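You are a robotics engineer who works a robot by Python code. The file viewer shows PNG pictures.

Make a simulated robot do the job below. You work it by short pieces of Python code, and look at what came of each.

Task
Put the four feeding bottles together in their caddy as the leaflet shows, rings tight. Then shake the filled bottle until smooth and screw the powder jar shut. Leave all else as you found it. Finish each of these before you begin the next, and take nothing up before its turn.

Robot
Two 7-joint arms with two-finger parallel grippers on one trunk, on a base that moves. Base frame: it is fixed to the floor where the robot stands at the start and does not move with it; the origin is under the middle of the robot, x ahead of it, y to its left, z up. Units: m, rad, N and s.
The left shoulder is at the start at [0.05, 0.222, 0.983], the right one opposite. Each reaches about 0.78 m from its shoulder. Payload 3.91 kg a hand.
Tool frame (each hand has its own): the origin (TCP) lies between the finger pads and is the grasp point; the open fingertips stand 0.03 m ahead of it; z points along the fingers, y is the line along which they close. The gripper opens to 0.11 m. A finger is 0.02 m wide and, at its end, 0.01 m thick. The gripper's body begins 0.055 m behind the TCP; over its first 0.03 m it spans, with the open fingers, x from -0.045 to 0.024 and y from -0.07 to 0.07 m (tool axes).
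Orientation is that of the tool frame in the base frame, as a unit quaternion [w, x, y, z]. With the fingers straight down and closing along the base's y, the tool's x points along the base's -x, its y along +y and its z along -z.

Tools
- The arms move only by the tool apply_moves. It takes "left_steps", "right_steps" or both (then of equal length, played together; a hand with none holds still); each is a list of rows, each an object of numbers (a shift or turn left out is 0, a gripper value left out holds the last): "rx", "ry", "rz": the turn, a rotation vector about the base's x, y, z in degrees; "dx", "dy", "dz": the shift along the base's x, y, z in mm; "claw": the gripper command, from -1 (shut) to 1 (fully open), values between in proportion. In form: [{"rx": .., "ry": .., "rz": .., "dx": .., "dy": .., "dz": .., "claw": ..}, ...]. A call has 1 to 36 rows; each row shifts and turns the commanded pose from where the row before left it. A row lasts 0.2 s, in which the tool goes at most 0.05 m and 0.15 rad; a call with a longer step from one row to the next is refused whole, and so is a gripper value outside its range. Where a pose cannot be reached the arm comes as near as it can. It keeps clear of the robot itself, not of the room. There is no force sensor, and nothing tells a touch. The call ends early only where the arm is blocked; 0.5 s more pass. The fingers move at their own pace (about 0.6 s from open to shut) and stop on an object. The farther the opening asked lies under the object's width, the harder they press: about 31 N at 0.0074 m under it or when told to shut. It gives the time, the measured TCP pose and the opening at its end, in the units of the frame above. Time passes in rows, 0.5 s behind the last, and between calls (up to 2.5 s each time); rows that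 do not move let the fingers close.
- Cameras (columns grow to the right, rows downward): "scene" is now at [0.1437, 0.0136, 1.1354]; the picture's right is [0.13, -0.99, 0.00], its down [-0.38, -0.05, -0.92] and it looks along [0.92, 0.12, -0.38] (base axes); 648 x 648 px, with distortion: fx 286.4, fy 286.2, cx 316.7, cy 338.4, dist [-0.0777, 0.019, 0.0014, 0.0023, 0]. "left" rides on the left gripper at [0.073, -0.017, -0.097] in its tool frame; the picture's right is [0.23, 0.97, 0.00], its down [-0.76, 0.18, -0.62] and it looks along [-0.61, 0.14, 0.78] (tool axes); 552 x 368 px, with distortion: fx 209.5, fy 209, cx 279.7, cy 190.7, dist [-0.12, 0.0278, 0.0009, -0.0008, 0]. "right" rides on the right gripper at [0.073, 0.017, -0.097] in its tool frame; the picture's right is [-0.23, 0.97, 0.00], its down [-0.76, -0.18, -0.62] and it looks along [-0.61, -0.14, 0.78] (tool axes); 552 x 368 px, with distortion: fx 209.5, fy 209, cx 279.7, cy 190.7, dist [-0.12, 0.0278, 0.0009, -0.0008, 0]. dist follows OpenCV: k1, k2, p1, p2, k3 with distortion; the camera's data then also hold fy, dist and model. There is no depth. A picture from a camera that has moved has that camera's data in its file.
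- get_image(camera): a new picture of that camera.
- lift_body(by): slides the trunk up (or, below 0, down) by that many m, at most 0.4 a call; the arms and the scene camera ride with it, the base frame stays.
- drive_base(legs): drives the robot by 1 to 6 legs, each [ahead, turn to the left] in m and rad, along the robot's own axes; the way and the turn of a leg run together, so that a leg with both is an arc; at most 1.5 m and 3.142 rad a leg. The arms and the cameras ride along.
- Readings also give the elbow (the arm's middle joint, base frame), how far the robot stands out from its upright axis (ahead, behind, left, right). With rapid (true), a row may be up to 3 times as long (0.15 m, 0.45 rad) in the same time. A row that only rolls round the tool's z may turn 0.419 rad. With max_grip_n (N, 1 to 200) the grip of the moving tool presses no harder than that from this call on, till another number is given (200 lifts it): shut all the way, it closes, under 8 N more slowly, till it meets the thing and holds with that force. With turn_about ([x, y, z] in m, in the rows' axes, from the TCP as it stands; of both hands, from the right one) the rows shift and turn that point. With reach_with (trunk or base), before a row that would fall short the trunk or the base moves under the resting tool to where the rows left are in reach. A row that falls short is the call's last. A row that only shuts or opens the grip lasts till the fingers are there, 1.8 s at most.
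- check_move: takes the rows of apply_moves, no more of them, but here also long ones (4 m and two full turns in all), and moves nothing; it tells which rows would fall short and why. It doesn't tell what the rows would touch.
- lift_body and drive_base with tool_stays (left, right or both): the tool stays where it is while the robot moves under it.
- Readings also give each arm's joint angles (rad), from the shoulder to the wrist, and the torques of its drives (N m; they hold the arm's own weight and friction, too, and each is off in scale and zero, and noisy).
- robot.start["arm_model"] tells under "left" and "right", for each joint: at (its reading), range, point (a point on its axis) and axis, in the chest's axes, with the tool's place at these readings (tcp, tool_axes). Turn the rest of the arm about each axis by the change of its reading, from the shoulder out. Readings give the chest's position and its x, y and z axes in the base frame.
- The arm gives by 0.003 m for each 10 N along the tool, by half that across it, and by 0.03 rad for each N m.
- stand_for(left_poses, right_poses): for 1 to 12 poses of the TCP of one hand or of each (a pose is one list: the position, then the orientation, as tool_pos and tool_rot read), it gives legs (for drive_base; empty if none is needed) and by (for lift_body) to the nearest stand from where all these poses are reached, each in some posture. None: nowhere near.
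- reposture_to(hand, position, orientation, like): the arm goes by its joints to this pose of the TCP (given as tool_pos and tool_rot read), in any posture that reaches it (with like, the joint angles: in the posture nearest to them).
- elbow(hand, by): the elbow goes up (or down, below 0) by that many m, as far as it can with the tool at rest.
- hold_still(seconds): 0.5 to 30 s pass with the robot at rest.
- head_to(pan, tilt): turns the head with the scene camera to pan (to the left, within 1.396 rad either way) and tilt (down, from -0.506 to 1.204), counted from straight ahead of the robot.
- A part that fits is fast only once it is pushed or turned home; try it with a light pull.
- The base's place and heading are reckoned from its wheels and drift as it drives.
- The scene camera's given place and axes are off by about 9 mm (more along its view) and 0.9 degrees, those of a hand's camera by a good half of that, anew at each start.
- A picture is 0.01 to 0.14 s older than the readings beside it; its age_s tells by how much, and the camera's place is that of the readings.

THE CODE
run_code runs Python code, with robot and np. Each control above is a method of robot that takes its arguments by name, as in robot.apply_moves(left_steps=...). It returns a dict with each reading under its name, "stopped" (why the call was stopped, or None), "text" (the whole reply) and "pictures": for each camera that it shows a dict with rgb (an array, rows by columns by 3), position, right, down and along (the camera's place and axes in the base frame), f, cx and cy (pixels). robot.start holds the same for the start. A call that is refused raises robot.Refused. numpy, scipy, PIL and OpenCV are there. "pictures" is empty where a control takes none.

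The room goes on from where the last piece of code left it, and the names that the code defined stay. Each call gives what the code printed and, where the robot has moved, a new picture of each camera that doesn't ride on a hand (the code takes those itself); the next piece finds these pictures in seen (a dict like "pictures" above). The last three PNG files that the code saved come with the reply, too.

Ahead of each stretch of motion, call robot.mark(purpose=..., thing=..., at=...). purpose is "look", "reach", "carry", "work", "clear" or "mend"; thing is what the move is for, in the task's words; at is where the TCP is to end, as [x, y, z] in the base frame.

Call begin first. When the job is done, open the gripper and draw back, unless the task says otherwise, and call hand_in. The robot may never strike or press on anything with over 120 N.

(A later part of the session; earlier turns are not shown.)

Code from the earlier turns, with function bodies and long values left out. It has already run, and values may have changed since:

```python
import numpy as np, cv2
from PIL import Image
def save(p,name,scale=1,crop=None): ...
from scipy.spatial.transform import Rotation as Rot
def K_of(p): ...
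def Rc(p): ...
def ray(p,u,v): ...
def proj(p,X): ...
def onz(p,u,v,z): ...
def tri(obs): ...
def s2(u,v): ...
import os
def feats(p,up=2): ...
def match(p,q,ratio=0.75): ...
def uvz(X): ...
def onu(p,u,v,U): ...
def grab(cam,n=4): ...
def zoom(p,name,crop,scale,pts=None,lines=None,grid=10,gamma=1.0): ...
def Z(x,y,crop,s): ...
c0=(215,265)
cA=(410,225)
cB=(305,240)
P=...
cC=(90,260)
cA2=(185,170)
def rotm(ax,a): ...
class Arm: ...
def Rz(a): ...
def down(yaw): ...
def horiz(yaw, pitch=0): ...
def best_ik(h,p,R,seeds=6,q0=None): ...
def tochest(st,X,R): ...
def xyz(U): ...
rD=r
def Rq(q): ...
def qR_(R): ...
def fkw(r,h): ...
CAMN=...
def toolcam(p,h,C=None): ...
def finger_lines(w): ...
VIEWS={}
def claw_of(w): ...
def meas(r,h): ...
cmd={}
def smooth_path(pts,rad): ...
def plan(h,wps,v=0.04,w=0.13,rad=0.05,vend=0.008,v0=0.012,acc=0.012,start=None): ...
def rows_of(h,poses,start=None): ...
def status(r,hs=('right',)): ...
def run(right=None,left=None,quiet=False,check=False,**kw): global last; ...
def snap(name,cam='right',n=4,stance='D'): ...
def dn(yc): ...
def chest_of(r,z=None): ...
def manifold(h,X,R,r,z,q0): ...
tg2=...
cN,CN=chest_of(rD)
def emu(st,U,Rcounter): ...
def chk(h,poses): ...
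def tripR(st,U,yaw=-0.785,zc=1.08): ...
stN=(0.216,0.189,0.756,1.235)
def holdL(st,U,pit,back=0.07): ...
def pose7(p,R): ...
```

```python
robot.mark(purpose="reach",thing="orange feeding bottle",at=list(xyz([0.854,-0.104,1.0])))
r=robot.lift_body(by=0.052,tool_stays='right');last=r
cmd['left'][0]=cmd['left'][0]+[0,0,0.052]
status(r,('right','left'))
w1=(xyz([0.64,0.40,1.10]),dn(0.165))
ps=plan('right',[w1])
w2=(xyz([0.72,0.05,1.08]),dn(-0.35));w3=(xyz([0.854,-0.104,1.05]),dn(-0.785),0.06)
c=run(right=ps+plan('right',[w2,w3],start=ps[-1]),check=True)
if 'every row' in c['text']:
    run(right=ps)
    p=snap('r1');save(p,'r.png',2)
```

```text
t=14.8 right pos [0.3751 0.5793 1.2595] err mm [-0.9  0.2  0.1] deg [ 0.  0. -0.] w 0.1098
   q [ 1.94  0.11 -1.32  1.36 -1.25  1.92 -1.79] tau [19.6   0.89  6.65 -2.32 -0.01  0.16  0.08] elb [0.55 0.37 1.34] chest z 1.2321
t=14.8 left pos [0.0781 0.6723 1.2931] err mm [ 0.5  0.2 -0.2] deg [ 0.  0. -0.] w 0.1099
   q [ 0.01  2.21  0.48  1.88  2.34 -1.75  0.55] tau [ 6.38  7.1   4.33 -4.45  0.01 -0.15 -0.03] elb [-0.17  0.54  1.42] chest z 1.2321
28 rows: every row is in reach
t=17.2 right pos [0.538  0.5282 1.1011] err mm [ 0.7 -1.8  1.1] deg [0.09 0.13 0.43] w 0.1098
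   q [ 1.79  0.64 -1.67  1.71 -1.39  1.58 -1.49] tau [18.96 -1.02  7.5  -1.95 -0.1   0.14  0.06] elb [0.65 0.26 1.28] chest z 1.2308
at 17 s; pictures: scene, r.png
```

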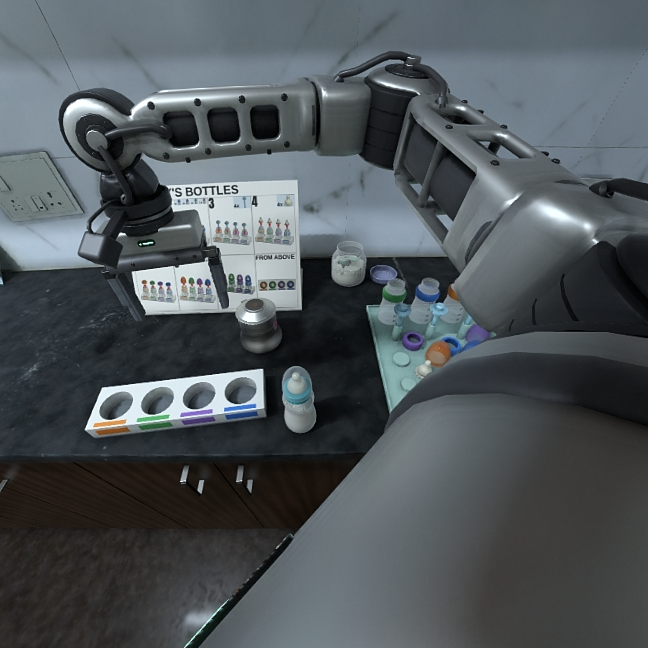

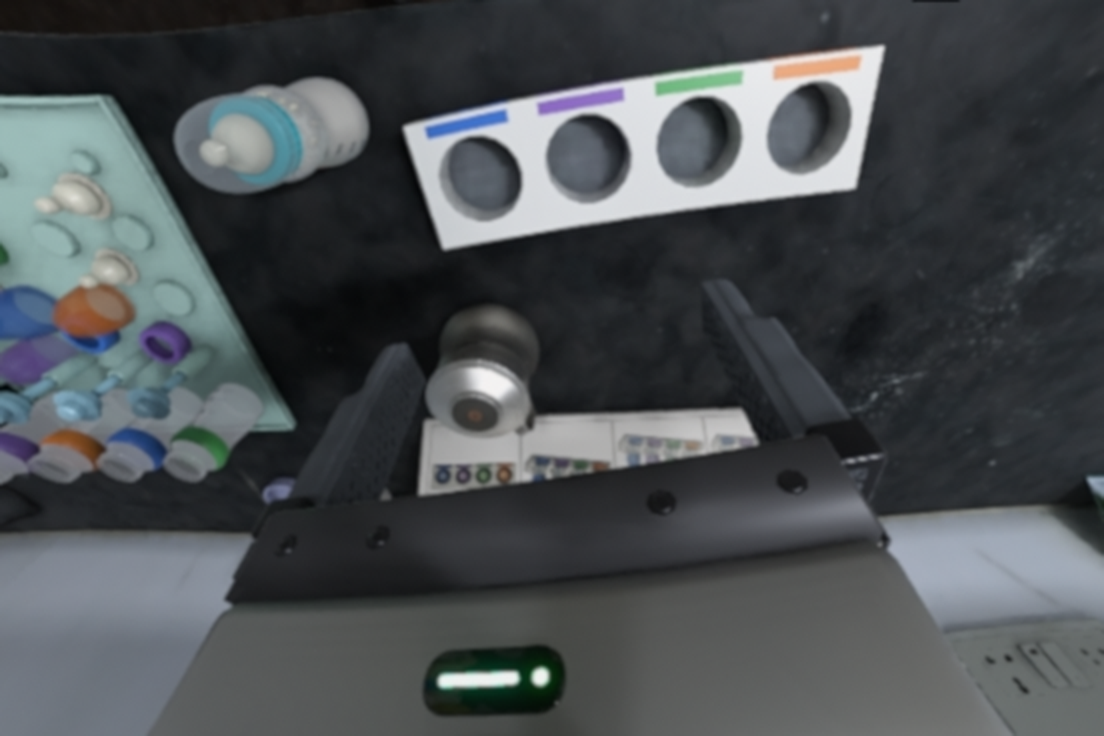

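```python
snap('s1','scene')
w2=(xyz([0.70,0.02,1.08]),dn(-0.35),0.08)
ps=plan('right',[w2])
w3=(xyz([0.85,-0.104,1.05]),dn(-0.785),0.06)
c=run(right=ps+plan('right',[w3],start=ps[-1]),check=True)
if 'every row' in c['text']:
    run(right=ps)
    p=snap('r2');save(p,'r.png',2);snap('s2','scene')
```

```text
23 rows: every row is in reach
t=20.3 right pos [0.6788 0.1719 1.0812] err mm [ 0.  -0.4  1.2] deg [ 0.23 -0.01  0.11] w 0.08
   q [ 1.83  1.96 -1.59  2.2  -1.52  1.8  -1.79] tau [ 4.04 -3.33  6.46 -1.22 -0.13  0.12  0.19] elb [ 0.56 -0.09  1.2 ] chest z 1.2275
at 20 s; pictures: scene, r.png
```

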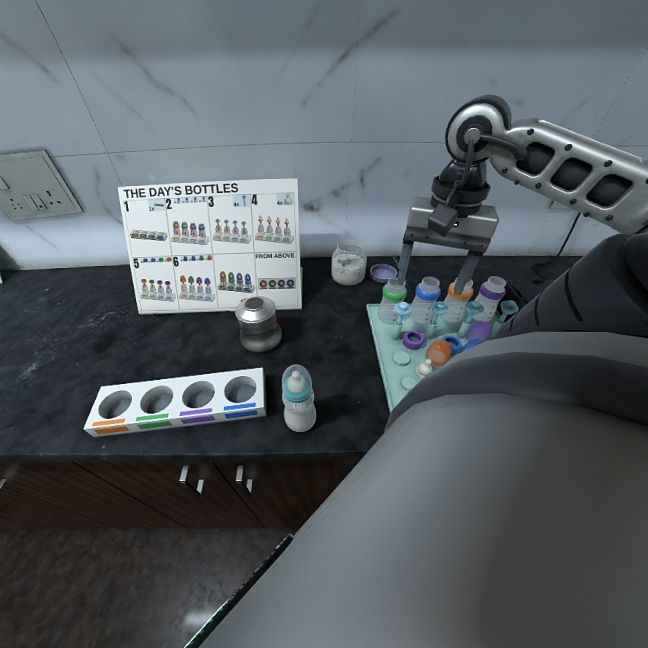

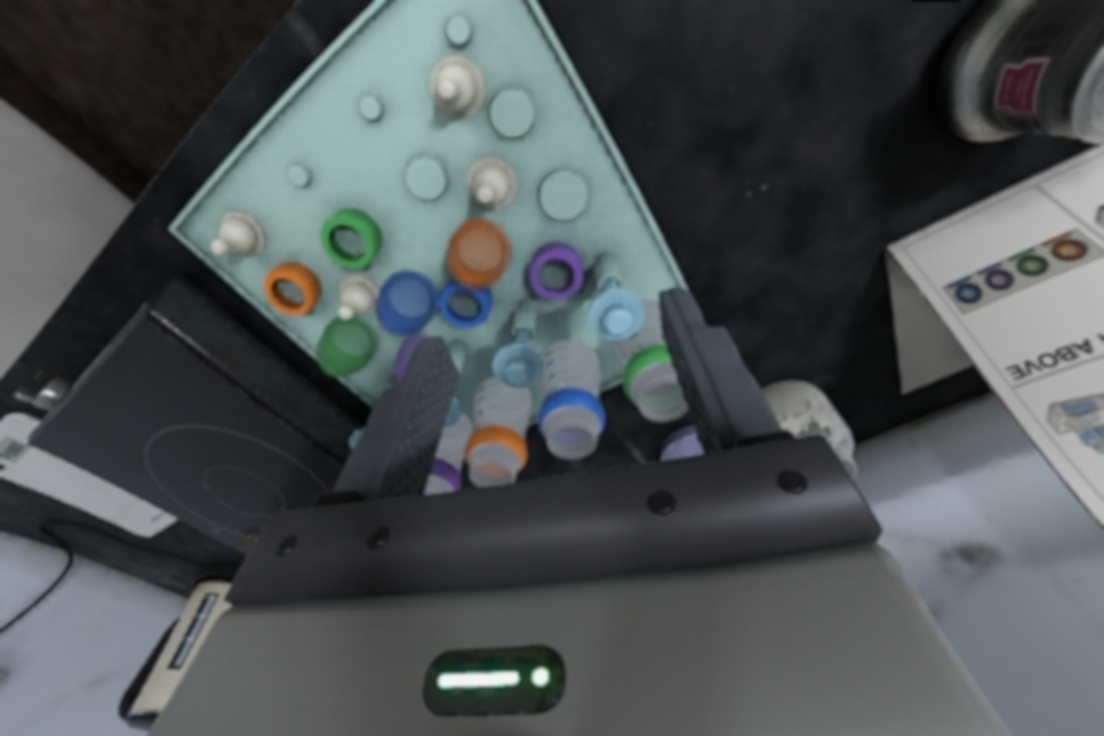

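```python
def nominal(p):
    if 'Tn' in p: return p['Tn']
    Rcam=Rot.from_matrix(Rc(p)).as_matrix();t=np.array(p['position'],float)
    if p['cam']!='scene':
        x,R=meas(p['r'],p['cam']);tc,Rcn=CAMN[p['cam']]
        t=(t+x+R@tc)/2;Rcam=Rot.from_matrix([Rcam,R@Rcn]).mean().as_matrix()
    p['Tn']=(t,Rcam);return p['Tn']
def expm(v):
    a=np.sqrt(v[0]**2+v[1]**2+v[2]**2)
    return np.eye(3) if a<1e-12 else rotm(np.asarray(v)/a,a)
def fproj(p,t,R,X):
    Xc=(np.asarray(X)-t)@R;x=Xc[...,0]/Xc[...,2];y=Xc[...,1]/Xc[...,2];k1,k2,p1,p2,_=p['dist']
    r2=x*x+y*y;f=1+k1*r2+k2*r2*r2
    return np.stack([p['f']*(x*f+2*p1*x*y+p2*(r2+2*x*x))+p['cx'],p['fy']*(y*f+p1*(r2+2*y*y)+2*p2*x*y)+p['cy']],-1)
PAR={}
def campose(nm,P=None):
    P=P or PAR;p=VIEWS[nm];t,R=nominal(p)
    d=P.get('v_'+nm)
    if d is not None: t=t+d[:3];R=expm(d[3:])@R
    c=P['c_'+p['cam']];t=t+R@c[:3];R=R@expm(c[3:])
    s=P.get('st_'+p['stance'])
    if s is not None: Z_=Rz(s[2]);t=Z_@t+[s[0],s[1],0];R=Z_@R
    return t,R
def cv_(nm):
    t,R=campose(nm);q=dict(VIEWS[nm]);q['position']=t;q['right'],q['down'],q['along']=R.T;return q
def camtool(h,P=None):
    c=(P or PAR)['c_'+h];t,R=CAMN[h];return t+R@c[:3],R@expm(c[3:])
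def solve(blocks,free,iters=10,verbose=False):
    """blocks: list of (deps, fn(P)->res, huber or None). Gauss-Newton w/ blockwise numeric jacobians"""
    off={};n=0
    for k in free: off[k]=n;n+=len(PAR[k])
    for it in range(iters):
        H=np.zeros((n,n));g=np.zeros(n);cost=0
        for deps,fn,hub in blocks:
            ds=[k for k in deps if k in off]
            if not ds: continue
            r0=fn(PAR);J=[];idx=[]
            for k in ds:
                base=PAR[k]
                for i in range(len(base)):
                    b=base.copy();b[i]+=1e-6;PAR[k]=b;J.append((fn(PAR)-r0)/1e-6);idx.append(off[k]+i)
                PAR[k]=base
            J=np.array(J).T;w=1/(1+(r0/hub)**2) if hub else np.ones_like(r0)
            H[np.ix_(idx,idx)]+=J.T@(J*w[:,None]);g[idx]+=J.T@(w*r0);cost+=(w*r0*r0).sum()
        d=-np.linalg.solve(H+1e-3*np.eye(n),g)
        for k in free: PAR[k]=PAR[k]+d[off[k]:off[k]+len(PAR[k])]
        if verbose: print(it,round(cost,1),np.abs(d).max())
        if np.abs(d).max()<2e-6:break
    C=np.linalg.inv(H+1e-3*np.eye(n));return {k:np.sqrt(np.diag(C))[off[k]:off[k]+len(PAR[k])] for k in free}
def vdeps(nm): p=VIEWS[nm];return ['v_'+nm,'c_'+p['cam'],'st_'+p['stance']]
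def prior(k,sig,mu=None):
    sig=np.array(sig,float);mu=np.zeros(len(sig)) if mu is None else np.array(mu,float)
    return ([k],lambda P:(P[k]-mu)/sig,None)
def ptblock(nm,k,uv,sig=0.7,hub=2.5):
    uv=np.array(uv,float)
    return (vdeps(nm)+[k],lambda P:(fproj(VIEWS[nm],*campose(nm,P),P[k])-uv)/sig,hub)
O2={
'r1':dict(cFRt=(403,126),cBRt=(444,250),cBLt=(857,188),cFLt=(885,45),hB=(481,178),hP=(588,158),hG=(699,141),hO=(809,128),trayFL=(108,95),trayBL=(294,428),teat1=(45,204),teat2=(88,282),ringP=(164,343),steelT=(475,415),fillT=(213,152)),
'rD':dict(cFRt=(365,151),cBRt=(352,228),cBLt=(597,321),cFLt=(629,263),hB=(395,205),hP=(460,230),hG=(522,255),hO=(580,278),trayBL=(164,275),ringP=(68,150),steelT=(319,334),fillT=(252,128),lfTR=(157,528),lfBL=(531,428),lfBR=(277,322)),
'r2':dict(trayFR=(171,229),teat1=(449,88),teat2=(485,194),teat3=(346,313),teat4=(217,247),ringP=(556,274),ringG=(349,241),ringO=(289,290),ringB=(463,305),d1=(458,30),d2=(371,108),d3=(299,176),D1=(513,112),D2=(425,178),D3=(563,194),vent1=(620,321),lfBR=(889,247)),
'rB':dict(trayFL=(736,212),trayFR=(498,318),ringG=(609,339),ringO=(561,359),ringB=(658,376),cBRt=(946,236),hB=(982,183),hP=(1066,143),steelT=(994,331),fillT=(947,210),lfBR=(877,363),lfTR=(981,558),d1=(705,259),d2=(647,282),d3=(594,304),D2=(661,315)),
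'lB':dict(cFRt=(616,324),cBRt=(620,383),cBLt=(849,357),cFLt=(866,300),hB=(651,351),hG=(768,339),hO=(826,332),trayFL=(436,291),trayFR=(196,302),trayBL=(472,470),ringP=(405,418),steelT=(632,464),fillT=(570,373),lfBR=(566,465),lfBL=(738,461)),
'lD':dict(hB=(61,147),hP=(147,207),hG=(213,256),cFRt=(4,66),lfBL=(182,383)),
'l0':dict(trayFL=(384,396),trayFR=(57,404),cFRt=(645,446),hB=(691,476),cFLt=(992,407),hO=(928,447)),
'r0':dict(trayFL=(818,287),trayFR=(476,415),d1=(684,377),d2=(607,405),D2=(700,417),lfBR=(970,459)),
'sD':dict(cBLt=(175,744),cBRt=(518,703),cFRt=(519,785),cFLt=(133,830),hO=(202,780),hG=(291,769),hP=(380,759),hB=(469,748),lfTL=(217,331),lfTR=(593,311),lfBR=(601,587),lfBL=(261,599),trayBL=(738,579),ringP=(838,645),steelT=(501,568),fillT=(586,707),teat2=(871,692),vent1=(818,573),D1=(829,737),D3=(813,685)),
'sB':dict(lfTR=(574,390),lfBR=(562,590),lfBL=(322,575),steelT=(469,553),trayFR=(951,787)),
's0':dict(lfTR=(383,443),lfBR=(380,651),trayFR=(839,755)),
'sA':dict(lfTR=(822,356),lfBR=(773,565),lfBL=(530,531)),
'sC':dict(trayFL=(415,441),trayFR=(742,383),lfBR=(268,283),steelT=(115,250),hB=(124,427),hP=(44,452),ringG=(600,331),ringO=(672,320),ringP=(476,289),d1=(461,405),d2=(537,391),d3=(612,377),D2=(528,353),D3=(449,330),teat4=(688,340),teat1=(471,361)),
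}
OBS=[(nm,k,(np.array(uv)/2-0.5)) for nm,d in O2.items() for k,uv in d.items()]
for k,(a,b,c) in P.items():
    OBS+=[('s0',k,Z(*a,c0,5)),('sA',k,Z(*b,cA,5)),('sB',k,Z(*c,cB,6))]
for k,(a,b) in dict(hO=((170,565),(185,432)),hG=((297,581),(353,435)),hP=((436,600),(527,438)),hB=((585,622),(706,442)),cFRt=((635,669),(775,512)),cFLt=((46,582),(30,494)),cBLt=((164,532),(160,369))).items():
    OBS+=[('sA',k,Z(*a,cA2,5)),('sB',k,Z(*b,cC,6))]
for k,c in dict(d1=(200,756),d2=(413,778),d3=(632,801),D2=(415,677),D3=(232,558)).items(): OBS.append(('sB',k,Z(*c,cB,6)))
OBS=[o for o in OBS if sum(q[1]==o[1] for q in OBS)>1]
PAR.clear()
for c in ['scene','left','right']: PAR['c_'+c]=np.zeros(6)
PAR['st_0']=np.zeros(3)
vs=sorted({o[0] for o in OBS});ks=sorted({o[1] for o in OBS})
for nm in VIEWS: PAR['v_'+nm]=np.zeros(6)
for k in ks: PAR[k]=tri([(VIEWS[n],*uv) for n,kk,uv in OBS if kk==k])[0]
def base_blocks(vs):
    return [prior('c_scene',[.006,.006,.009,.012,.012,.012]),prior('c_left',[.004]*3+[.007]*3),prior('c_right',[.004]*3+[.007]*3),prior('st_0',[.02,.02,.05])]+[prior('v_'+n,[.0006]*3+[.0015]*3) for n in vs]
B=base_blocks(vs)+[ptblock(*o) for o in OBS]
free=['c_scene','c_left','c_right','st_0']+['v_'+n for n in vs]+ks
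sd=solve(B,free,15)
for k in free[:4]: print(k,PAR[k],sd[k])
for k in ks: print(k,PAR[k],uvz(PAR[k]))
res=np.array([np.linalg.norm(fproj(VIEWS[n],*campose(n),PAR[k])-uv) for n,k,uv in OBS]);print(np.median(res),[(o[0],o[1],round(x,1)) for o,x in zip(OBS,res) if x>1.5])
```

```text
c_scene [ 0.0001  0.0122 -0.0026 -0.0113 -0.0083  0.0059] [0.0013 0.0019 0.0014 0.0023 0.0024 0.0022]
c_left [ 0.0007  0.0028  0.0088 -0.0054  0.0051  0.0093] [0.0019 0.0021 0.0018 0.0034 0.0027 0.0025]
c_right [ 0.0031 -0.0015 -0.0111 -0.0046 -0.0027  0.0007] [0.0014 0.0018 0.0017 0.0027 0.002  0.0023]
st_0 [ 0.0001 -0.0026 -0.03  ] [0.0015 0.0017 0.0021]
D1 [0.6138 0.1666 0.8729] [0.6354 0.0287 0.8729]
D2 [0.6289 0.0915 0.8741] [ 0.6337 -0.048   0.8741]
D3 [0.6751 0.1791 0.8746] [0.6979 0.0275 0.8746]
botB [0.8297 0.1314 0.9691] [ 0.8384 -0.0529  0.9691]
botG [0.8081 0.205  0.9708] [0.8334 0.0237 0.9708]
botO [0.835  0.0556 0.9717] [ 0.827  -0.128   0.9717]
botP [ 0.8537 -0.0174  0.9702] [ 0.8293 -0.2033  0.9702]
cBLt [0.486  0.7456 0.896 ] [0.637  0.6215 0.896 ]
cBRt [0.5874 0.4493 0.8964] [0.6713 0.3102 0.8964]
cFLt [0.403  0.716  0.8967] [0.5495 0.6108 0.8967]
cFRt [0.5032 0.4209 0.8954] [0.5829 0.3009 0.8954]
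d1 [0.5596 0.1543 0.8731] [0.5798 0.0285 0.8731]
d2 [0.5754 0.0802 0.8722] [ 0.579  -0.0473  0.8722]
d3 [0.5905 0.0061 0.8727] [ 0.5776 -0.1229  0.8727]
fillT [0.5088 0.3589 0.9966] [0.5749 0.2392 0.9966]
hB [0.53   0.474  0.8976] [0.6207 0.3469 0.8976]
hG [0.4814 0.618  0.8968] [0.6046 0.498  0.8968]
hO [0.4565 0.6892 0.8976] [0.5959 0.573  0.8976]
hP [0.5057 0.5461 0.8971] [0.6127 0.4226 0.8971]
jar [0.9728 0.3241 0.9598] [1.0201 0.104  0.9598]
lfBL [0.6479 0.7368 0.9333] [0.793  0.5777 0.9333]
lfBR [0.8023 0.4205 0.8676] [0.8747 0.2353 0.8676]
lfTR [0.9496 0.4516 1.127 ] [1.0253 0.2335 1.127 ]
ringB [0.7235 0.0757 0.8879] [ 0.7226 -0.084   0.8879]
ringG [0.6444 0.018  0.8872] [ 0.6328 -0.1231  0.8872]
ringO [ 0.6585 -0.0561  0.8873] [ 0.6304 -0.1985  0.8873]
ringP [0.7271 0.1544 0.8853] [ 0.7433 -0.008   0.8853]
steelT [0.6899 0.488  0.9679] [0.7798 0.3257 0.9679]
teat1 [0.5866 0.1396 0.9007] [0.6029 0.0082 0.9007]
teat2 [0.6509 0.1335 0.9008] [ 0.6643 -0.0117  0.9008]
teat3 [ 0.69   -0.0109  0.9001] [ 0.671  -0.1613  0.9001]
teat4 [ 0.6046 -0.0682  0.9008] [ 0.5751 -0.1985  0.9008]
trayBL [0.8401 0.2622 0.8714] [0.8771 0.0725 0.8714]
trayFL [0.5128 0.1945 0.8695] [0.5429 0.0779 0.8695]
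trayFR [ 0.5775 -0.1225  0.8723] [ 0.5368 -0.2456  0.8723]
vent1 [0.7363 0.192  0.965 ] [0.7604 0.0267 0.965 ]
vent2 [0.7514 0.118  0.9658] [ 0.759  -0.0488  0.9658]
vent3 [0.7713 0.044  0.9643] [ 0.7623 -0.1254  0.9643]
vent4 [ 0.7817 -0.0303  0.9654] [ 0.7563 -0.2002  0.9654]
0.41437871543661753 [('r1', 'ringP', np.float64(1.8)), ('rD', 'lfBL', np.float64(15.4)), ('rB', 'fillT', np.float64(2.4)), ('lB', 'steelT', np.float64(5.4)), ('lB', 'lfBL', np.float64(27.4)), ('lD', 'lfBL', np.float64(3.5)), ('r0', 'trayFR', np.float64(2.5)), ('r0', 'd1', np.float64(44.9)), ('r0', 'd2', np.float64(41.5)), ('sD', 'lfBL', np.float64(3.8)), ('sB', 'lfBL', np.float64(5.1)), ('sB', 'steelT', np.float64(1.5)), ('sA', 'lfBL', np.float64(13.6)), ('sC', 'trayFL', np.float64(1.8)), ('sC', 'steelT', np.float64(1.9)), ('s0', 'botB', np.float64(1.7))]
at 20 s; pictures: none, as the robot has not moved
```

```python
OBS=[o for o in OBS if o[1]!='lfBL' and not (o[0]=='r0' and o[1] in('d1','d2')) and not (o[0]=='lB' and o[1]=='steelT')]
ks=sorted({o[1] for o in OBS})
def tv(nm):
    p=VIEWS[nm];return toolcam(p,p['cam'],{p['cam']:camtool(p['cam'])})
q=tv('rB');zoom(q,'r.png',(130,120,440,270),4,lines=[proj(q,l) for l in finger_lines(0.11)],gamma=0.6)
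q=tv('r2');zoom(q,'r2.png',(150,120,420,270),4.5,lines=[proj(q,l) for l in finger_lines(0.08)],gamma=0.6)
q=tv('l0');zoom(q,'l.png',(110,110,440,270),4,lines=[proj(q,l) for l in finger_lines(0.11)],gamma=0.6)
```

```text
at 20 s; pictures: r.png, r2.png, l.png
```

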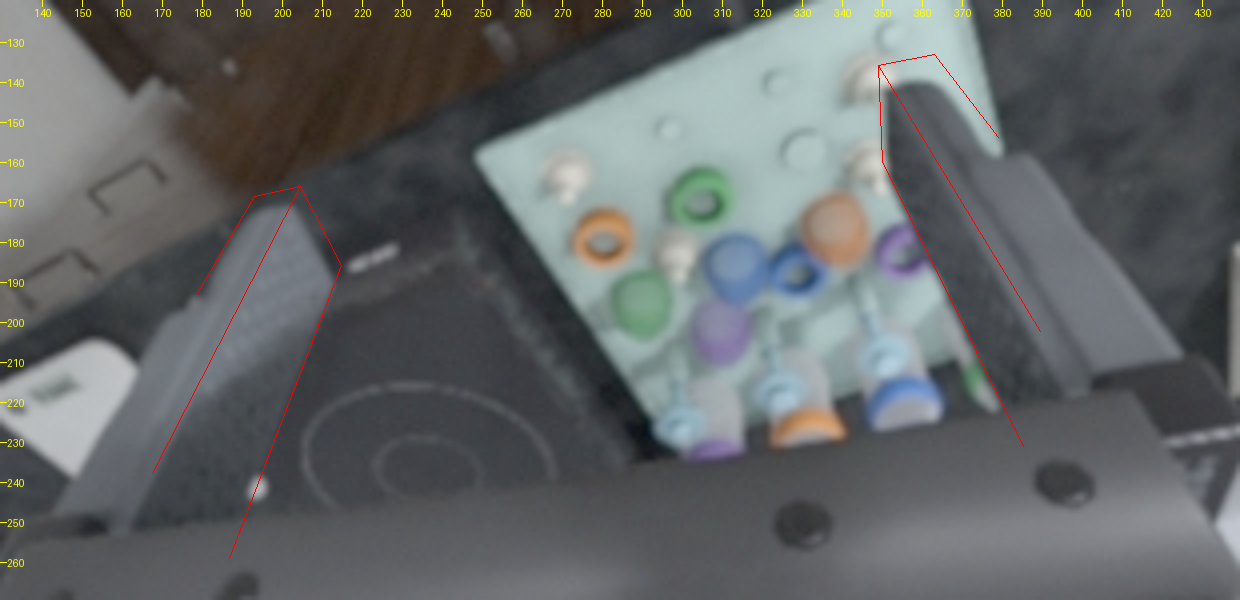

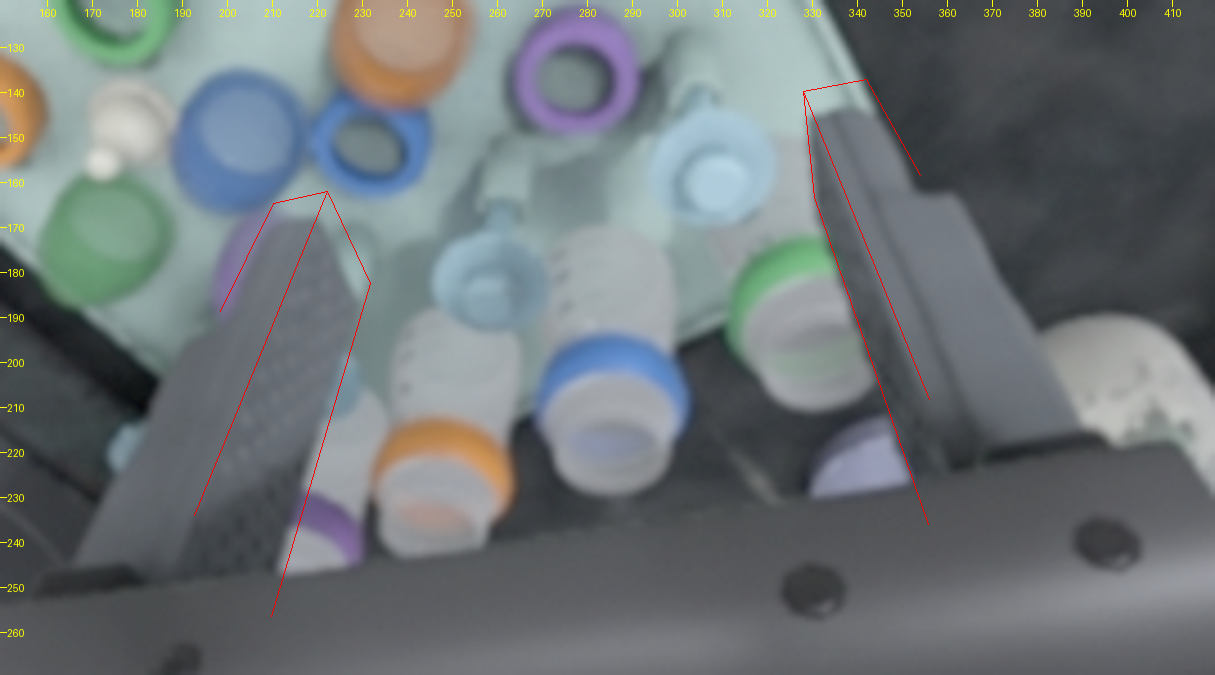

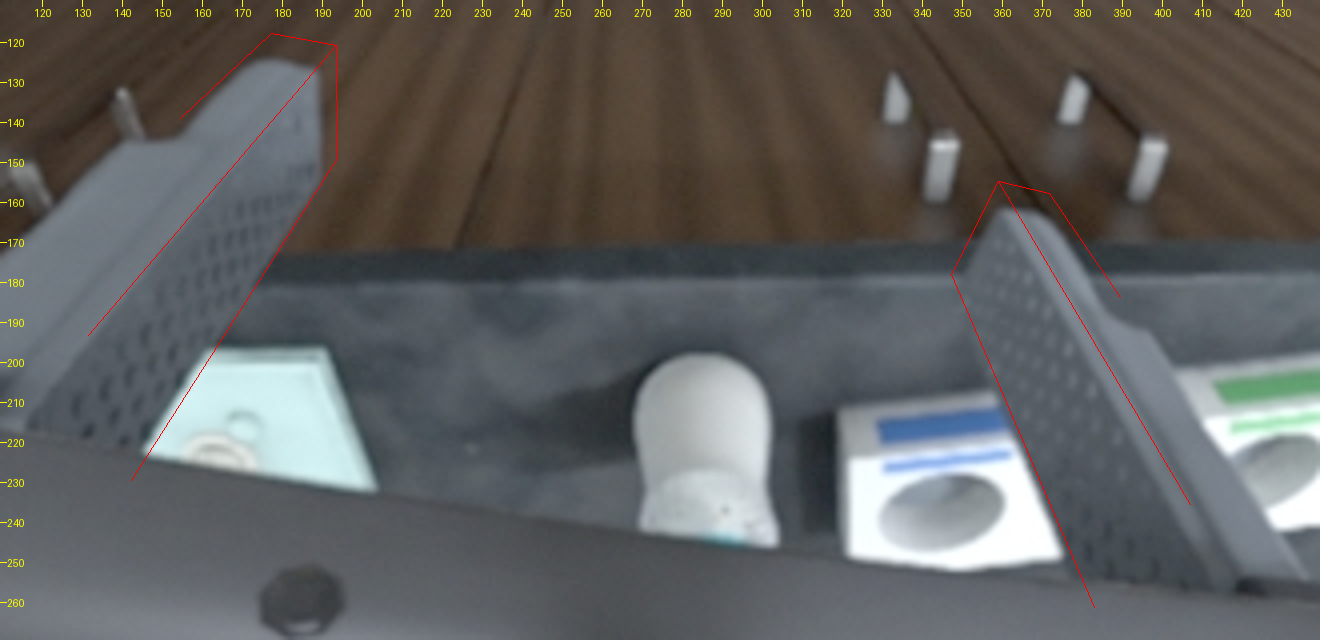

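```python
from scipy.ndimage import map_coordinates,gaussian_filter
PAR['g_tip']=np.array([0.008,0.0,0.029]);PAR['g_scr']=np.array([0.02,0.027,0.047,-0.065]);PAR['g_led']=np.array([0.023,0.007,-0.09])
def gpt(P,key,w):
    if key[0]=='t':
        a,dl,zt=P['g_tip'];return np.array([key[1]*a,key[2]*(w/2+dl),zt])
    if key[0]=='s':
        xs,y1,y2,zs=P['g_scr'];return np.array([xs,{-2:-y2,-1:-y1,1:y1,2:y2}[key[1]],zs])
    return P['g_led']
def gblock(h,key,w,uv,sig=0.6):
    uv=np.array(uv);p=VIEWS['r0' if h=='right' else 'l0']
    return (['c_'+h,'g_tip','g_scr','g_led'],lambda P:(fproj(p,*camtool(h,P),gpt(P,key,w))-uv)/sig,2.5)
def toolpose(nm,P=None):
    P=P or PAR;t,R=campose(nm,P);tc,Rt=camtool(VIEWS[nm]['cam'],P);S=R@Rt.T;return t-S@tc,S
def gsblock(nm,hv,key,uv,sig=0.5):
    uv=np.array(uv)
    def f(P):
        x,S=toolpose(hv,P);return (fproj(VIEWS[nm],*campose(nm,P),x+S@gpt(P,key,0.11))-uv)/sig
    return (list(dict.fromkeys(vdeps(nm)+vdeps(hv)+['g_scr','g_led'])),f,2.5)
H2=lambda x,y:(x/2-.5,y/2-.5)
GB=[prior('g_tip',[.002,.001,.0007],[.008,0,.0292])]
for h,w,cr,s,pp in [('right',.11,(130,120),4,[(297,205),(331,277),(886,85),(888,172)]),('right',.08,(150,120),4.5,[(316,216),(355,298),(812,113),(823,207)]),('left',.11,(110,110),4,[(319,68),(321,180),(1000,209),(954,292)])]:
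    for key,uv in zip([('t',1,-1),('t',-1,-1),('t',1,1),('t',-1,1)],pp): GB.append(gblock(h,key,w,Z(*uv,cr,s),0.8))
for h,pp in [('right',[(287,546),(378,538),(662,503),(792,482)]),('left',[(186,491),(371,521),(772,563),(891,570)])]:
    for i,uv in zip([-2,-1,1,2],pp): GB.append(gblock(h,('s',i),0,H2(*uv),1.0))
GB.append(gblock('right',('l',),0,H2(540,677),1.0))
for nm,hv,pp in [('s0','r0',[(585,435),(636,435),(765,434),(819,434)]),('sB','rB',[(851,157),(918,154),(1098,147),(1185,142)]),('sB','lB',[(78,253),(106,251),(182,244),(217,241)]),('sA','l0',[(458,385),(481,385),(542,384),(572,384)])]:
    for i,uv in zip([2,1,-1,-2],pp): GB.append(gsblock(nm,hv,('s',i),H2(*uv)))
GB+=[gsblock('s0','r0',('l',),H2(684,367)),gsblock('sB','rB',('l',),H2(1010,41))]
free=['c_scene','c_left','c_right','st_0','g_tip','g_scr','g_led']+['v_'+n for n in vs]+ks
B=base_blocks(vs)+[ptblock(*o) for o in OBS]+GB
sd=solve(B,free,15)
for k in free[:7]: print(k,PAR[k],sd[k])
print([b[1](PAR).round(1).tolist() for b in GB])
# edge tool
def edge_meas(p,uv,nrm,rng=3.0,mode='lum',sign=0,sm=0.6,img=None):
    a=p['rgb'].astype(np.float32) if img is None else img
    s=np.arange(-rng-1.5,rng+1.51,0.25);tan=np.stack([-nrm[:,1],nrm[:,0]],1)
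    prof=0
    for o in(-0.8,0,0.8):
        q=uv[:,None,:]+nrm[:,None,:]*s[None,:,None]+tan[:,None,:]*o
        prof=prof+np.stack([map_coordinates(a[...,c],[q[...,1],q[...,0]],order=1,mode='nearest') for c in range(a.shape[2])],-1)/3
    g=gaussian_filter(prof,(0,sm/0.25,0),order=(0,1,0),mode='nearest')/0.25
    if isinstance(mode,str): m=np.linalg.norm(g,axis=2)/np.sqrt(3) if mode=='col' else (g.mean(2)*sign if sign else np.abs(g.mean(2)))
    else: m=g@np.array(mode,float);m=m*sign if sign else np.abs(m)
    m=m[:,6:-6];s=s[6:-6];i=m.argmax(1);ok=(i>0)&(i<len(s)-1);i=np.clip(i,1,len(s)-2);k=np.arange(len(i))
    y0,y1,y2=m[k,i-1],m[k,i],m[k,i+1];d=0.5*(y0-y2)/np.minimum(y0-2*y1+y2,-1e-9)
    ok&=(uv[:,0]>4)&(uv[:,1]>4)&(uv[:,0]<a.shape[1]-5)&(uv[:,1]<a.shape[0]-5)
    return s[i]+np.clip(d,-1,1)*0.25,np.where(ok,y1,0)
```

```text
c_scene [-0.0024  0.0124 -0.0022 -0.0127 -0.0082  0.0041] [0.0006 0.0009 0.001  0.0018 0.0015 0.0014]
c_left [ 0.0017 -0.0005  0.0091 -0.0073  0.0061  0.0081] [0.0002 0.0005 0.001  0.002  0.0015 0.0015]
c_right [ 0.0032 -0.0041 -0.0117 -0.0054 -0.     -0.0008] [0.0002 0.0005 0.0011 0.0021 0.0014 0.0014]
st_0 [ 0.0014 -0.0026 -0.0299] [0.0012 0.0014 0.002 ]
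g_tip [0.0092 0.0014 0.0291] [0.0002 0.0004 0.0007]
g_scr [ 0.0233  0.0253  0.0461 -0.0662] [0.0006 0.0001 0.0002 0.001 ]
g_led [ 0.0247  0.0066 -0.0902] [0.0009 0.0002 0.001 ]
[[0.6, 1.4, -0.1], [-1.4, 0.2], [0.1, 0.2], [-0.6, -0.1], [-0.3, 0.1], [0.6, -0.5], [0.8, -0.1], [-0.6, 0.1], [-1.0, 0.8], [-0.7, 0.5], [-0.5, -2.1], [0.0, -0.3], [0.6, 0.1], [-0.8, 0.1], [-0.1, -0.2], [-0.2, -0.1], [0.6, -0.1], [0.3, -0.2], [0.3, -0.1], [-0.0, 0.2], [-0.4, 0.2], [0.4, -0.1], [-0.2, -0.1], [-0.1, -0.8], [-0.3, -0.2], [0.5, 0.2], [0.2, -0.6], [-0.8, 0.1], [-0.2, 0.4], [-0.6, 0.2], [-0.7, -0.5], [-0.3, -0.5], [0.2, 0.5], [0.5, 0.5], [1.4, -0.8], [-0.2, -0.8], [-0.2, 0.3], [-0.4, 0.6], [-0.1, 0.3], [0.5, -0.2]]
at 20 s; pictures: none, as the robot has not moved
```

```python
for n in VIEWS: PAR.setdefault('v_'+n,np.zeros(6))
c=np.mean([PAR[k] for k in['hO','hG','hP','hB']],0);d=PAR['hO']-PAR['hB']
PAR['cad']=np.array([c[0],c[1],np.arctan2(d[1],d[0])-np.pi/2,c[2],0.0757,0.0275,0.156,0.043,0.043])
def holes(P=None,key='cad'):
    x,y,a,z,pt=(P or PAR)[key][:5];return {k:np.array([x,y,z])+Rz(a)@[0,pt*i,0] for k,i in zip('OGPB',[1.5,.5,-.5,-1.5])}
ANG=np.linspace(0,2*np.pi,32,endpoint=False)
def circ(c,r,ang=ANG): return np.asarray(c)+r*np.stack([np.cos(ang),np.sin(ang),0*ang],1),np.stack([-np.sin(ang),np.cos(ang),0*ang],1)
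def cad_curve(P,key='cad'):
    x,y,a,z,pt,rh,L,fr,bk=P[key];R=Rz(a);X=[];T=[]
    for c in holes(P,key).values():
        q,t=circ(c,rh);X.append(q);T.append(t)
    C=[np.array(v,float) for v in [(-fr,-L,0),(-fr,L,0),(bk,L,0),(bk,-L,0)]]   # clockwise: white lies to the right of the tangent
    for i,n in zip(range(4),[24,8,24,8]):
        s=np.linspace(0.08,0.92,n)[:,None];q=C[i]*(1-s)+C[(i+1)%4]*s;t=C[(i+1)%4]-C[i]
        X.append(q@R.T+[x,y,z]);T.append(np.tile(R@t/np.linalg.norm(t),(n,1)))
    return np.vstack(X),np.vstack(T)
def edgeblock(nm,keys,curve,rng=2.5,sig=0.35,mode='lum',sign=0,thr=4,mask=None,hub=1.5):
    p=VIEWS[nm];t,R=campose(nm);X,T=curve(PAR)
    uv=fproj(p,t,R,X);tn=fproj(p,t,R,X+T*1e-4)-uv;tn/=np.linalg.norm(tn,axis=1)[:,None];nr=np.stack([-tn[:,1],tn[:,0]],1)
    o,st=edge_meas(p,uv,nr,rng,mode,sign);ok=(st>thr)&(((X-t)@R)[:,2]>0.02)&(np.linalg.norm(((X-t)@R)[:,:2],axis=1)<1.9*((X-t)@R)[:,2])
    if mask is not None: ok&=mask(uv,X)
    m=(uv+nr*o[:,None])[ok];nr=nr[ok]
    def f(P): return ((fproj(p,*campose(nm,P),curve(P)[0][ok])-m)*nr).sum(1)/sig
    f.m=m;f.nm=nm
    return (vdeps(nm)+list(keys),f,hub)
cv=['sD','s1','s2','rD','r1','lB','lD','rB','sB','sA','sC']
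vs=sorted(set(vs)|set(cv))
for it in range(3):
    EB=[edgeblock(n,['cad'],cad_curve,rng=3 if it==0 else 1.5,sign=1,thr=8,sig=0.6) for n in cv]
    free=['c_scene','c_left','c_right','st_0','g_tip','g_scr','g_led','cad']+['v_'+n for n in vs]+ks
    sd=solve(base_blocks(vs)+[ptblock(*o) for o in OBS]+GB+EB,free,6)
for k in free[:8]: print(k,PAR[k],sd[k])
for b in EB: r_=b[1](PAR)*0.6;print(b[1].nm,len(r_),np.median(np.abs(r_)).round(2),np.median(r_).round(2),PAR['v_'+b[1].nm]*1000)
def curves_px(nm,X): return fproj(VIEWS[nm],*campose(nm),X)
zoom(VIEWS['r1'],'r.png',(190,10,455,135),4.5,pts=curves_px('r1',cad_curve(PAR)[0]))
print(holes())
```

```text
c_scene [-0.002   0.0126 -0.0021 -0.0118 -0.0085  0.004 ] [0.0006 0.0008 0.0009 0.0013 0.0013 0.0011]
c_left [ 0.0016 -0.0002  0.0092 -0.0053  0.0065  0.0076] [0.0002 0.0005 0.001  0.0016 0.0013 0.0013]
c_right [ 0.0033 -0.0039 -0.0117 -0.0048  0.     -0.0015] [0.0002 0.0005 0.001  0.0018 0.0013 0.0012]
st_0 [ 0.0016 -0.0028 -0.0297] [0.001  0.001  0.0015]
g_tip [0.0092 0.0014 0.0291] [0.0002 0.0004 0.0007]
g_scr [ 0.023   0.0253  0.0462 -0.0662] [0.0005 0.0001 0.0002 0.0009]
g_led [ 0.0244  0.0066 -0.0902] [0.0009 0.0002 0.001 ]
cad [0.4922 0.5829 0.3309 0.8966 0.0758 0.0289 0.1559 0.0449 0.0445] [0.0008 0.0006 0.0014 0.0013 0.0001 0.0001 0.0003 0.0001 0.0001]
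sD 192 0.2 -0.2 [ 0.1055 -0.3311 -0.0265 -0.2323 -0.223   0.1308]
s1 192 0.15 -0.14 [ 0.0641 -0.2046 -0.017  -0.6186 -0.3814 -0.0304]
s2 192 0.17 -0.17 [ 0.0757 -0.1169 -0.0448 -0.521  -0.4248  0.0646]
rD 192 0.27 0.27 [-0.056   0.1061  0.1905 -0.2518 -0.04    0.1678]
r1 192 0.1 -0.01 [-0.2244  0.1764 -0.1187  0.0574 -0.1618 -1.0729]
lB 164 0.27 0.27 [ 0.1811  0.2726 -0.2626 -0.5016  0.7363  0.586 ]
lD 160 0.17 0.17 [ 0.2483 -0.015   0.0228 -0.383  -0.2678 -0.0096]
rB 81 0.18 0.17 [-0.185  -0.6668  0.3396  0.4847 -0.0303  1.81  ]
sB 191 0.09 -0.01 [-0.0755  0.5577 -0.4836  0.6418  1.2689 -0.9776]
sA 183 0.09 0.07 [0.1474 0.1345 0.2408 0.8647 0.405  0.3251]
sC 93 0.11 -0.1 [-0.2468 -0.0814 -0.0379 -0.18   -0.0021  0.7137]
{'O': array([0.4553, 0.6904, 0.8966]), 'G': array([0.4799, 0.6187, 0.8966]), 'P': array([0.5045, 0.547 , 0.8966]), 'B': array([0.5291, 0.4754, 0.8966])}
at 20 s; pictures: r.png
```

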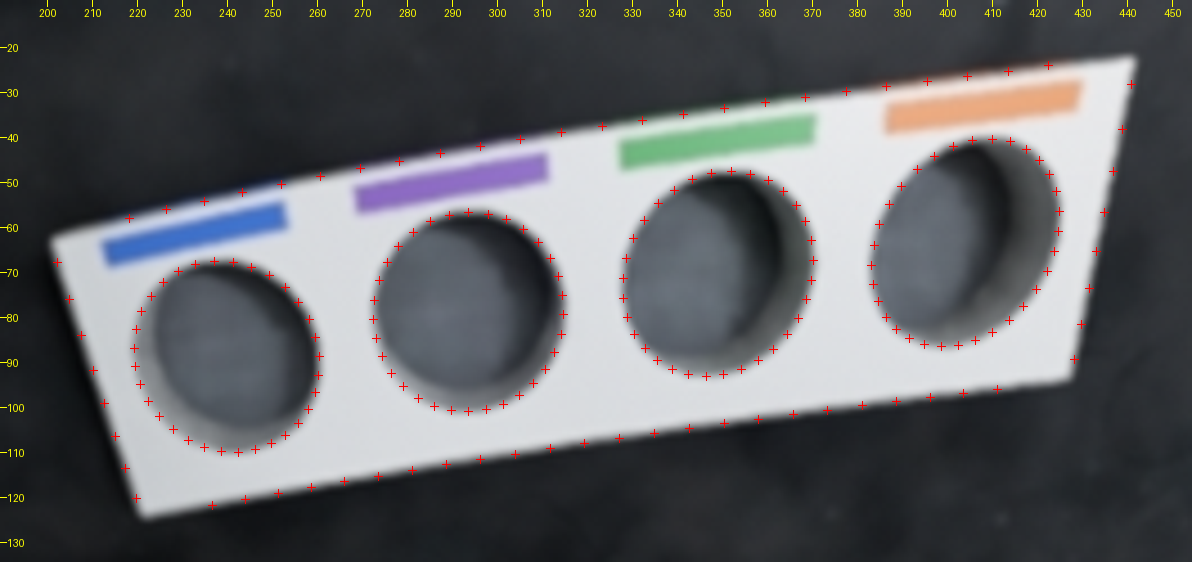

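```python
for k in ['botG','botB','botO','botP','vent1','vent2','vent3','vent4','d1','d2','d3']: print(k,PAR[k],uvz(PAR[k]))
robot.mark(purpose="reach",thing="orange feeding bottle",at=[0.838,0.056,0.985])
ps=plan('right',[([0.838,0.056,1.03],dn(-0.785),0.06)])
run(right=ps)
p=snap('r3');save(p,'r.png',2);snap('s3','scene')
zoom(p,'r2.png',(170,60,400,260),5)
```

```text
botG [0.806  0.2073 0.9708] [0.8318 0.0264 0.9708]
botB [0.8276 0.134  0.9692] [ 0.8369 -0.0499  0.9692]
botO [0.8332 0.0585 0.9718] [ 0.8259 -0.1247  0.9718]
botP [ 0.8516 -0.0142  0.9705] [ 0.828  -0.1997  0.9705]
vent1 [0.7336 0.194  0.9653] [0.7583 0.0292 0.9653]
vent2 [0.7496 0.1205 0.966 ] [ 0.7579 -0.046   0.966 ]
vent3 [0.7695 0.0468 0.9645] [ 0.7612 -0.1222  0.9645]
vent4 [ 0.7799 -0.0272  0.9657] [ 0.7552 -0.1967  0.9657]
d1 [0.558  0.1559 0.8736] [0.5786 0.0303 0.8736]
d2 [0.574  0.0822 0.8727] [ 0.5781 -0.045   0.8727]
d3 [0.5893 0.0084 0.8732] [ 0.577  -0.1204  0.8732]
t=22.6 right pos [0.8394 0.0565 1.0304] err mm [1.4 0.5 0.4] deg [0.03 0.11 0.1 ] w 0.06
   q [ 1.74  1.89 -1.68  1.44 -1.62  1.61 -2.05] tau [ 4.45 -3.05  7.81 -0.96 -0.12  0.11  0.07] elb [ 0.58 -0.07  1.21] chest z 1.2254
at 23 s; pictures: scene, r.png, r2.png
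```

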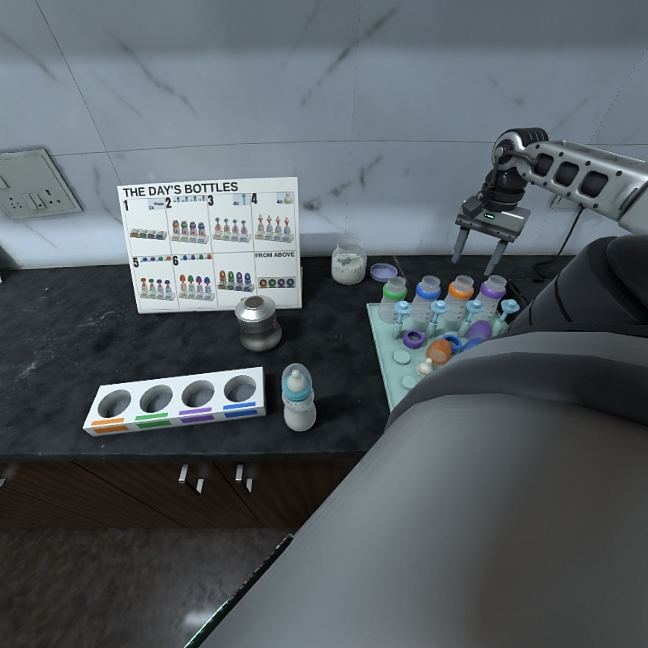

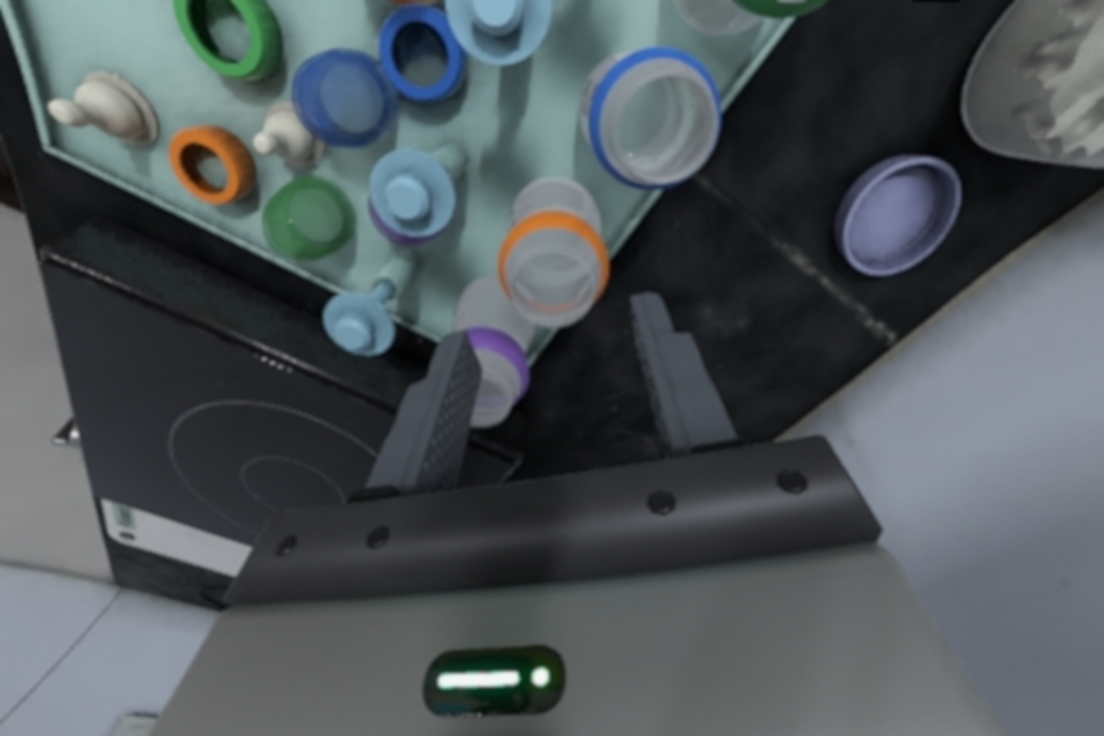

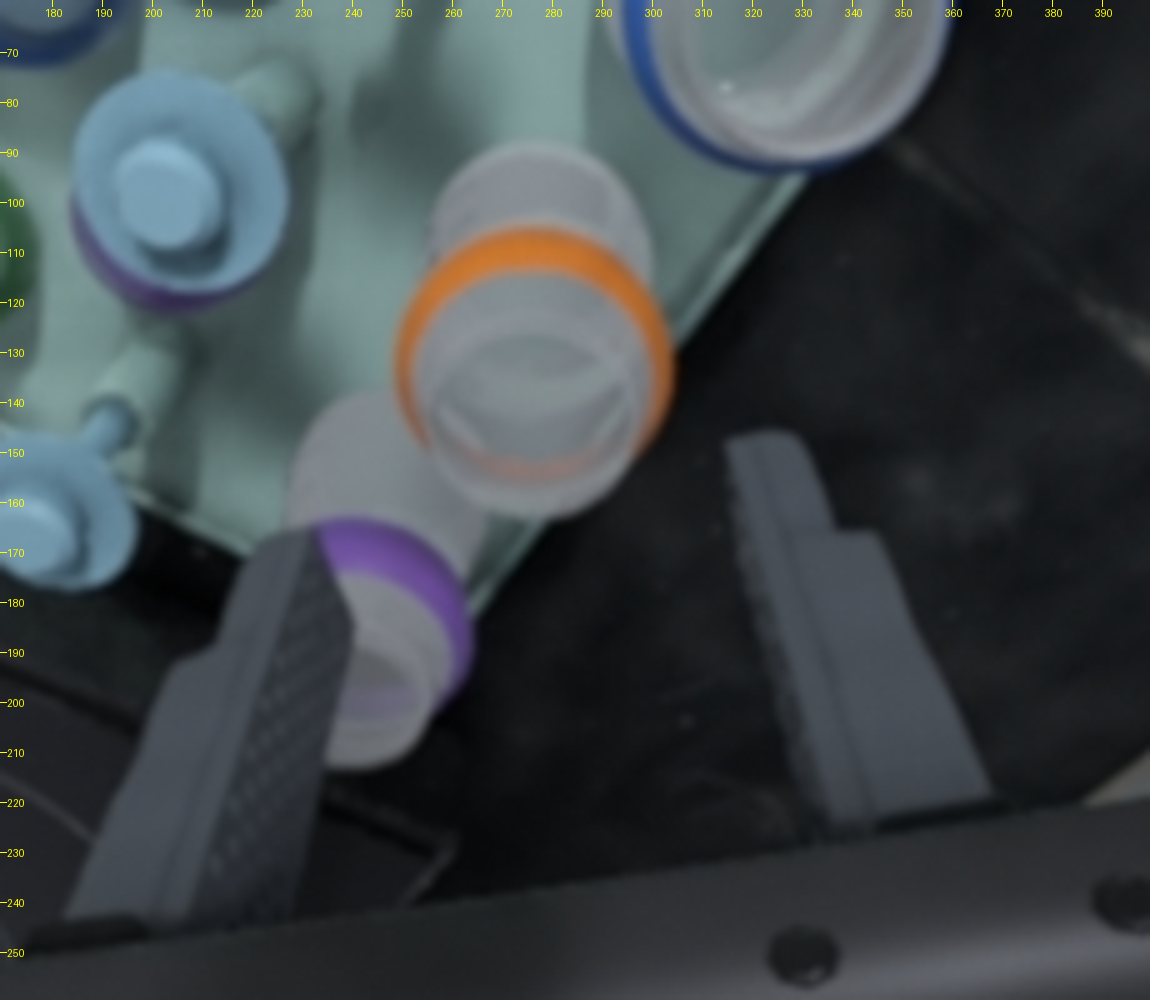

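```python
for n in VIEWS: PAR.setdefault('v_'+n,np.zeros(6))
def silh(c,prof,C,side):
    """profile (r,z) polyline -> silhouette points for camera centre C"""
    prof=np.asarray(prof,float);r=prof[:,0];z=prof[:,1]+c[2];dr=np.gradient(r)/np.maximum(np.gradient(z),1e-9)
    d=C[:2]-c[:2];D=np.linalg.norm(d);ph=np.arctan2(d[1],d[0]);k=(r-dr*(z-C[2]))/D;ok=np.abs(k)<1
    a=ph+side*np.arccos(np.clip(k,-1,1));return np.stack([c[0]+r*np.cos(a),c[1]+r*np.sin(a),z],1),ok
A64=np.linspace(0,2*np.pi,49)
def overlay(nm,name,crop,scale,objs,gamma=0.8,grid=10,extra=None):
    L=[];C=campose(nm)[0]
    for c,circs in objs:
        c=np.array(c,float)
        for r,z in circs: L.append(curves_px(nm,circ(c+[0,0,z],r,A64)[0]))
    zoom(VIEWS[nm],name,crop,scale,lines=L,gamma=gamma,grid=grid,pts=extra)
def montage(names,out,cols=None):
    ims=[Image.open(n) for n in names];cols=cols or len(ims);rows=(len(ims)+cols-1)//cols
    w=max(i.width for i in ims);h=max(i.height for i in ims);M=Image.new('RGB',(w*cols,h*rows))
    for k,i in enumerate(ims): M.paste(i,((k%cols)*w,(k//cols)*h))
    M.save(out)
    for n in names: os.remove(n)
row=lambda u,i: np.r_[(Rz(0.209)@[u,0.0356-0.0757*i,0])[:2],0]
print(row(0.832,0),row(0.832,2))
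for i,k in enumerate('GBOP'): PAR['b'+k]=row(0.832,i)[:2]
bc=[(0.026,0.938),(0.0235,0.951),(0.019,0.972),(0.027,0.875)]
ob=[(np.r_[PAR['b'+k],0],bc) for k in 'GBOP']
overlay('r3','r.png',(215,10,375,225),5,ob)
overlay('s3','s.png',(370,268,525,335),8,ob)
zoom(VIEWS['s0'],'s2.png',(250,275,375,335),10,gamma=0.8)
```

```text
[0.8065 0.2075 0.    ] [0.8379 0.0593 0.    ]
at 23 s; pictures: r.png, s.png, s2.png
```

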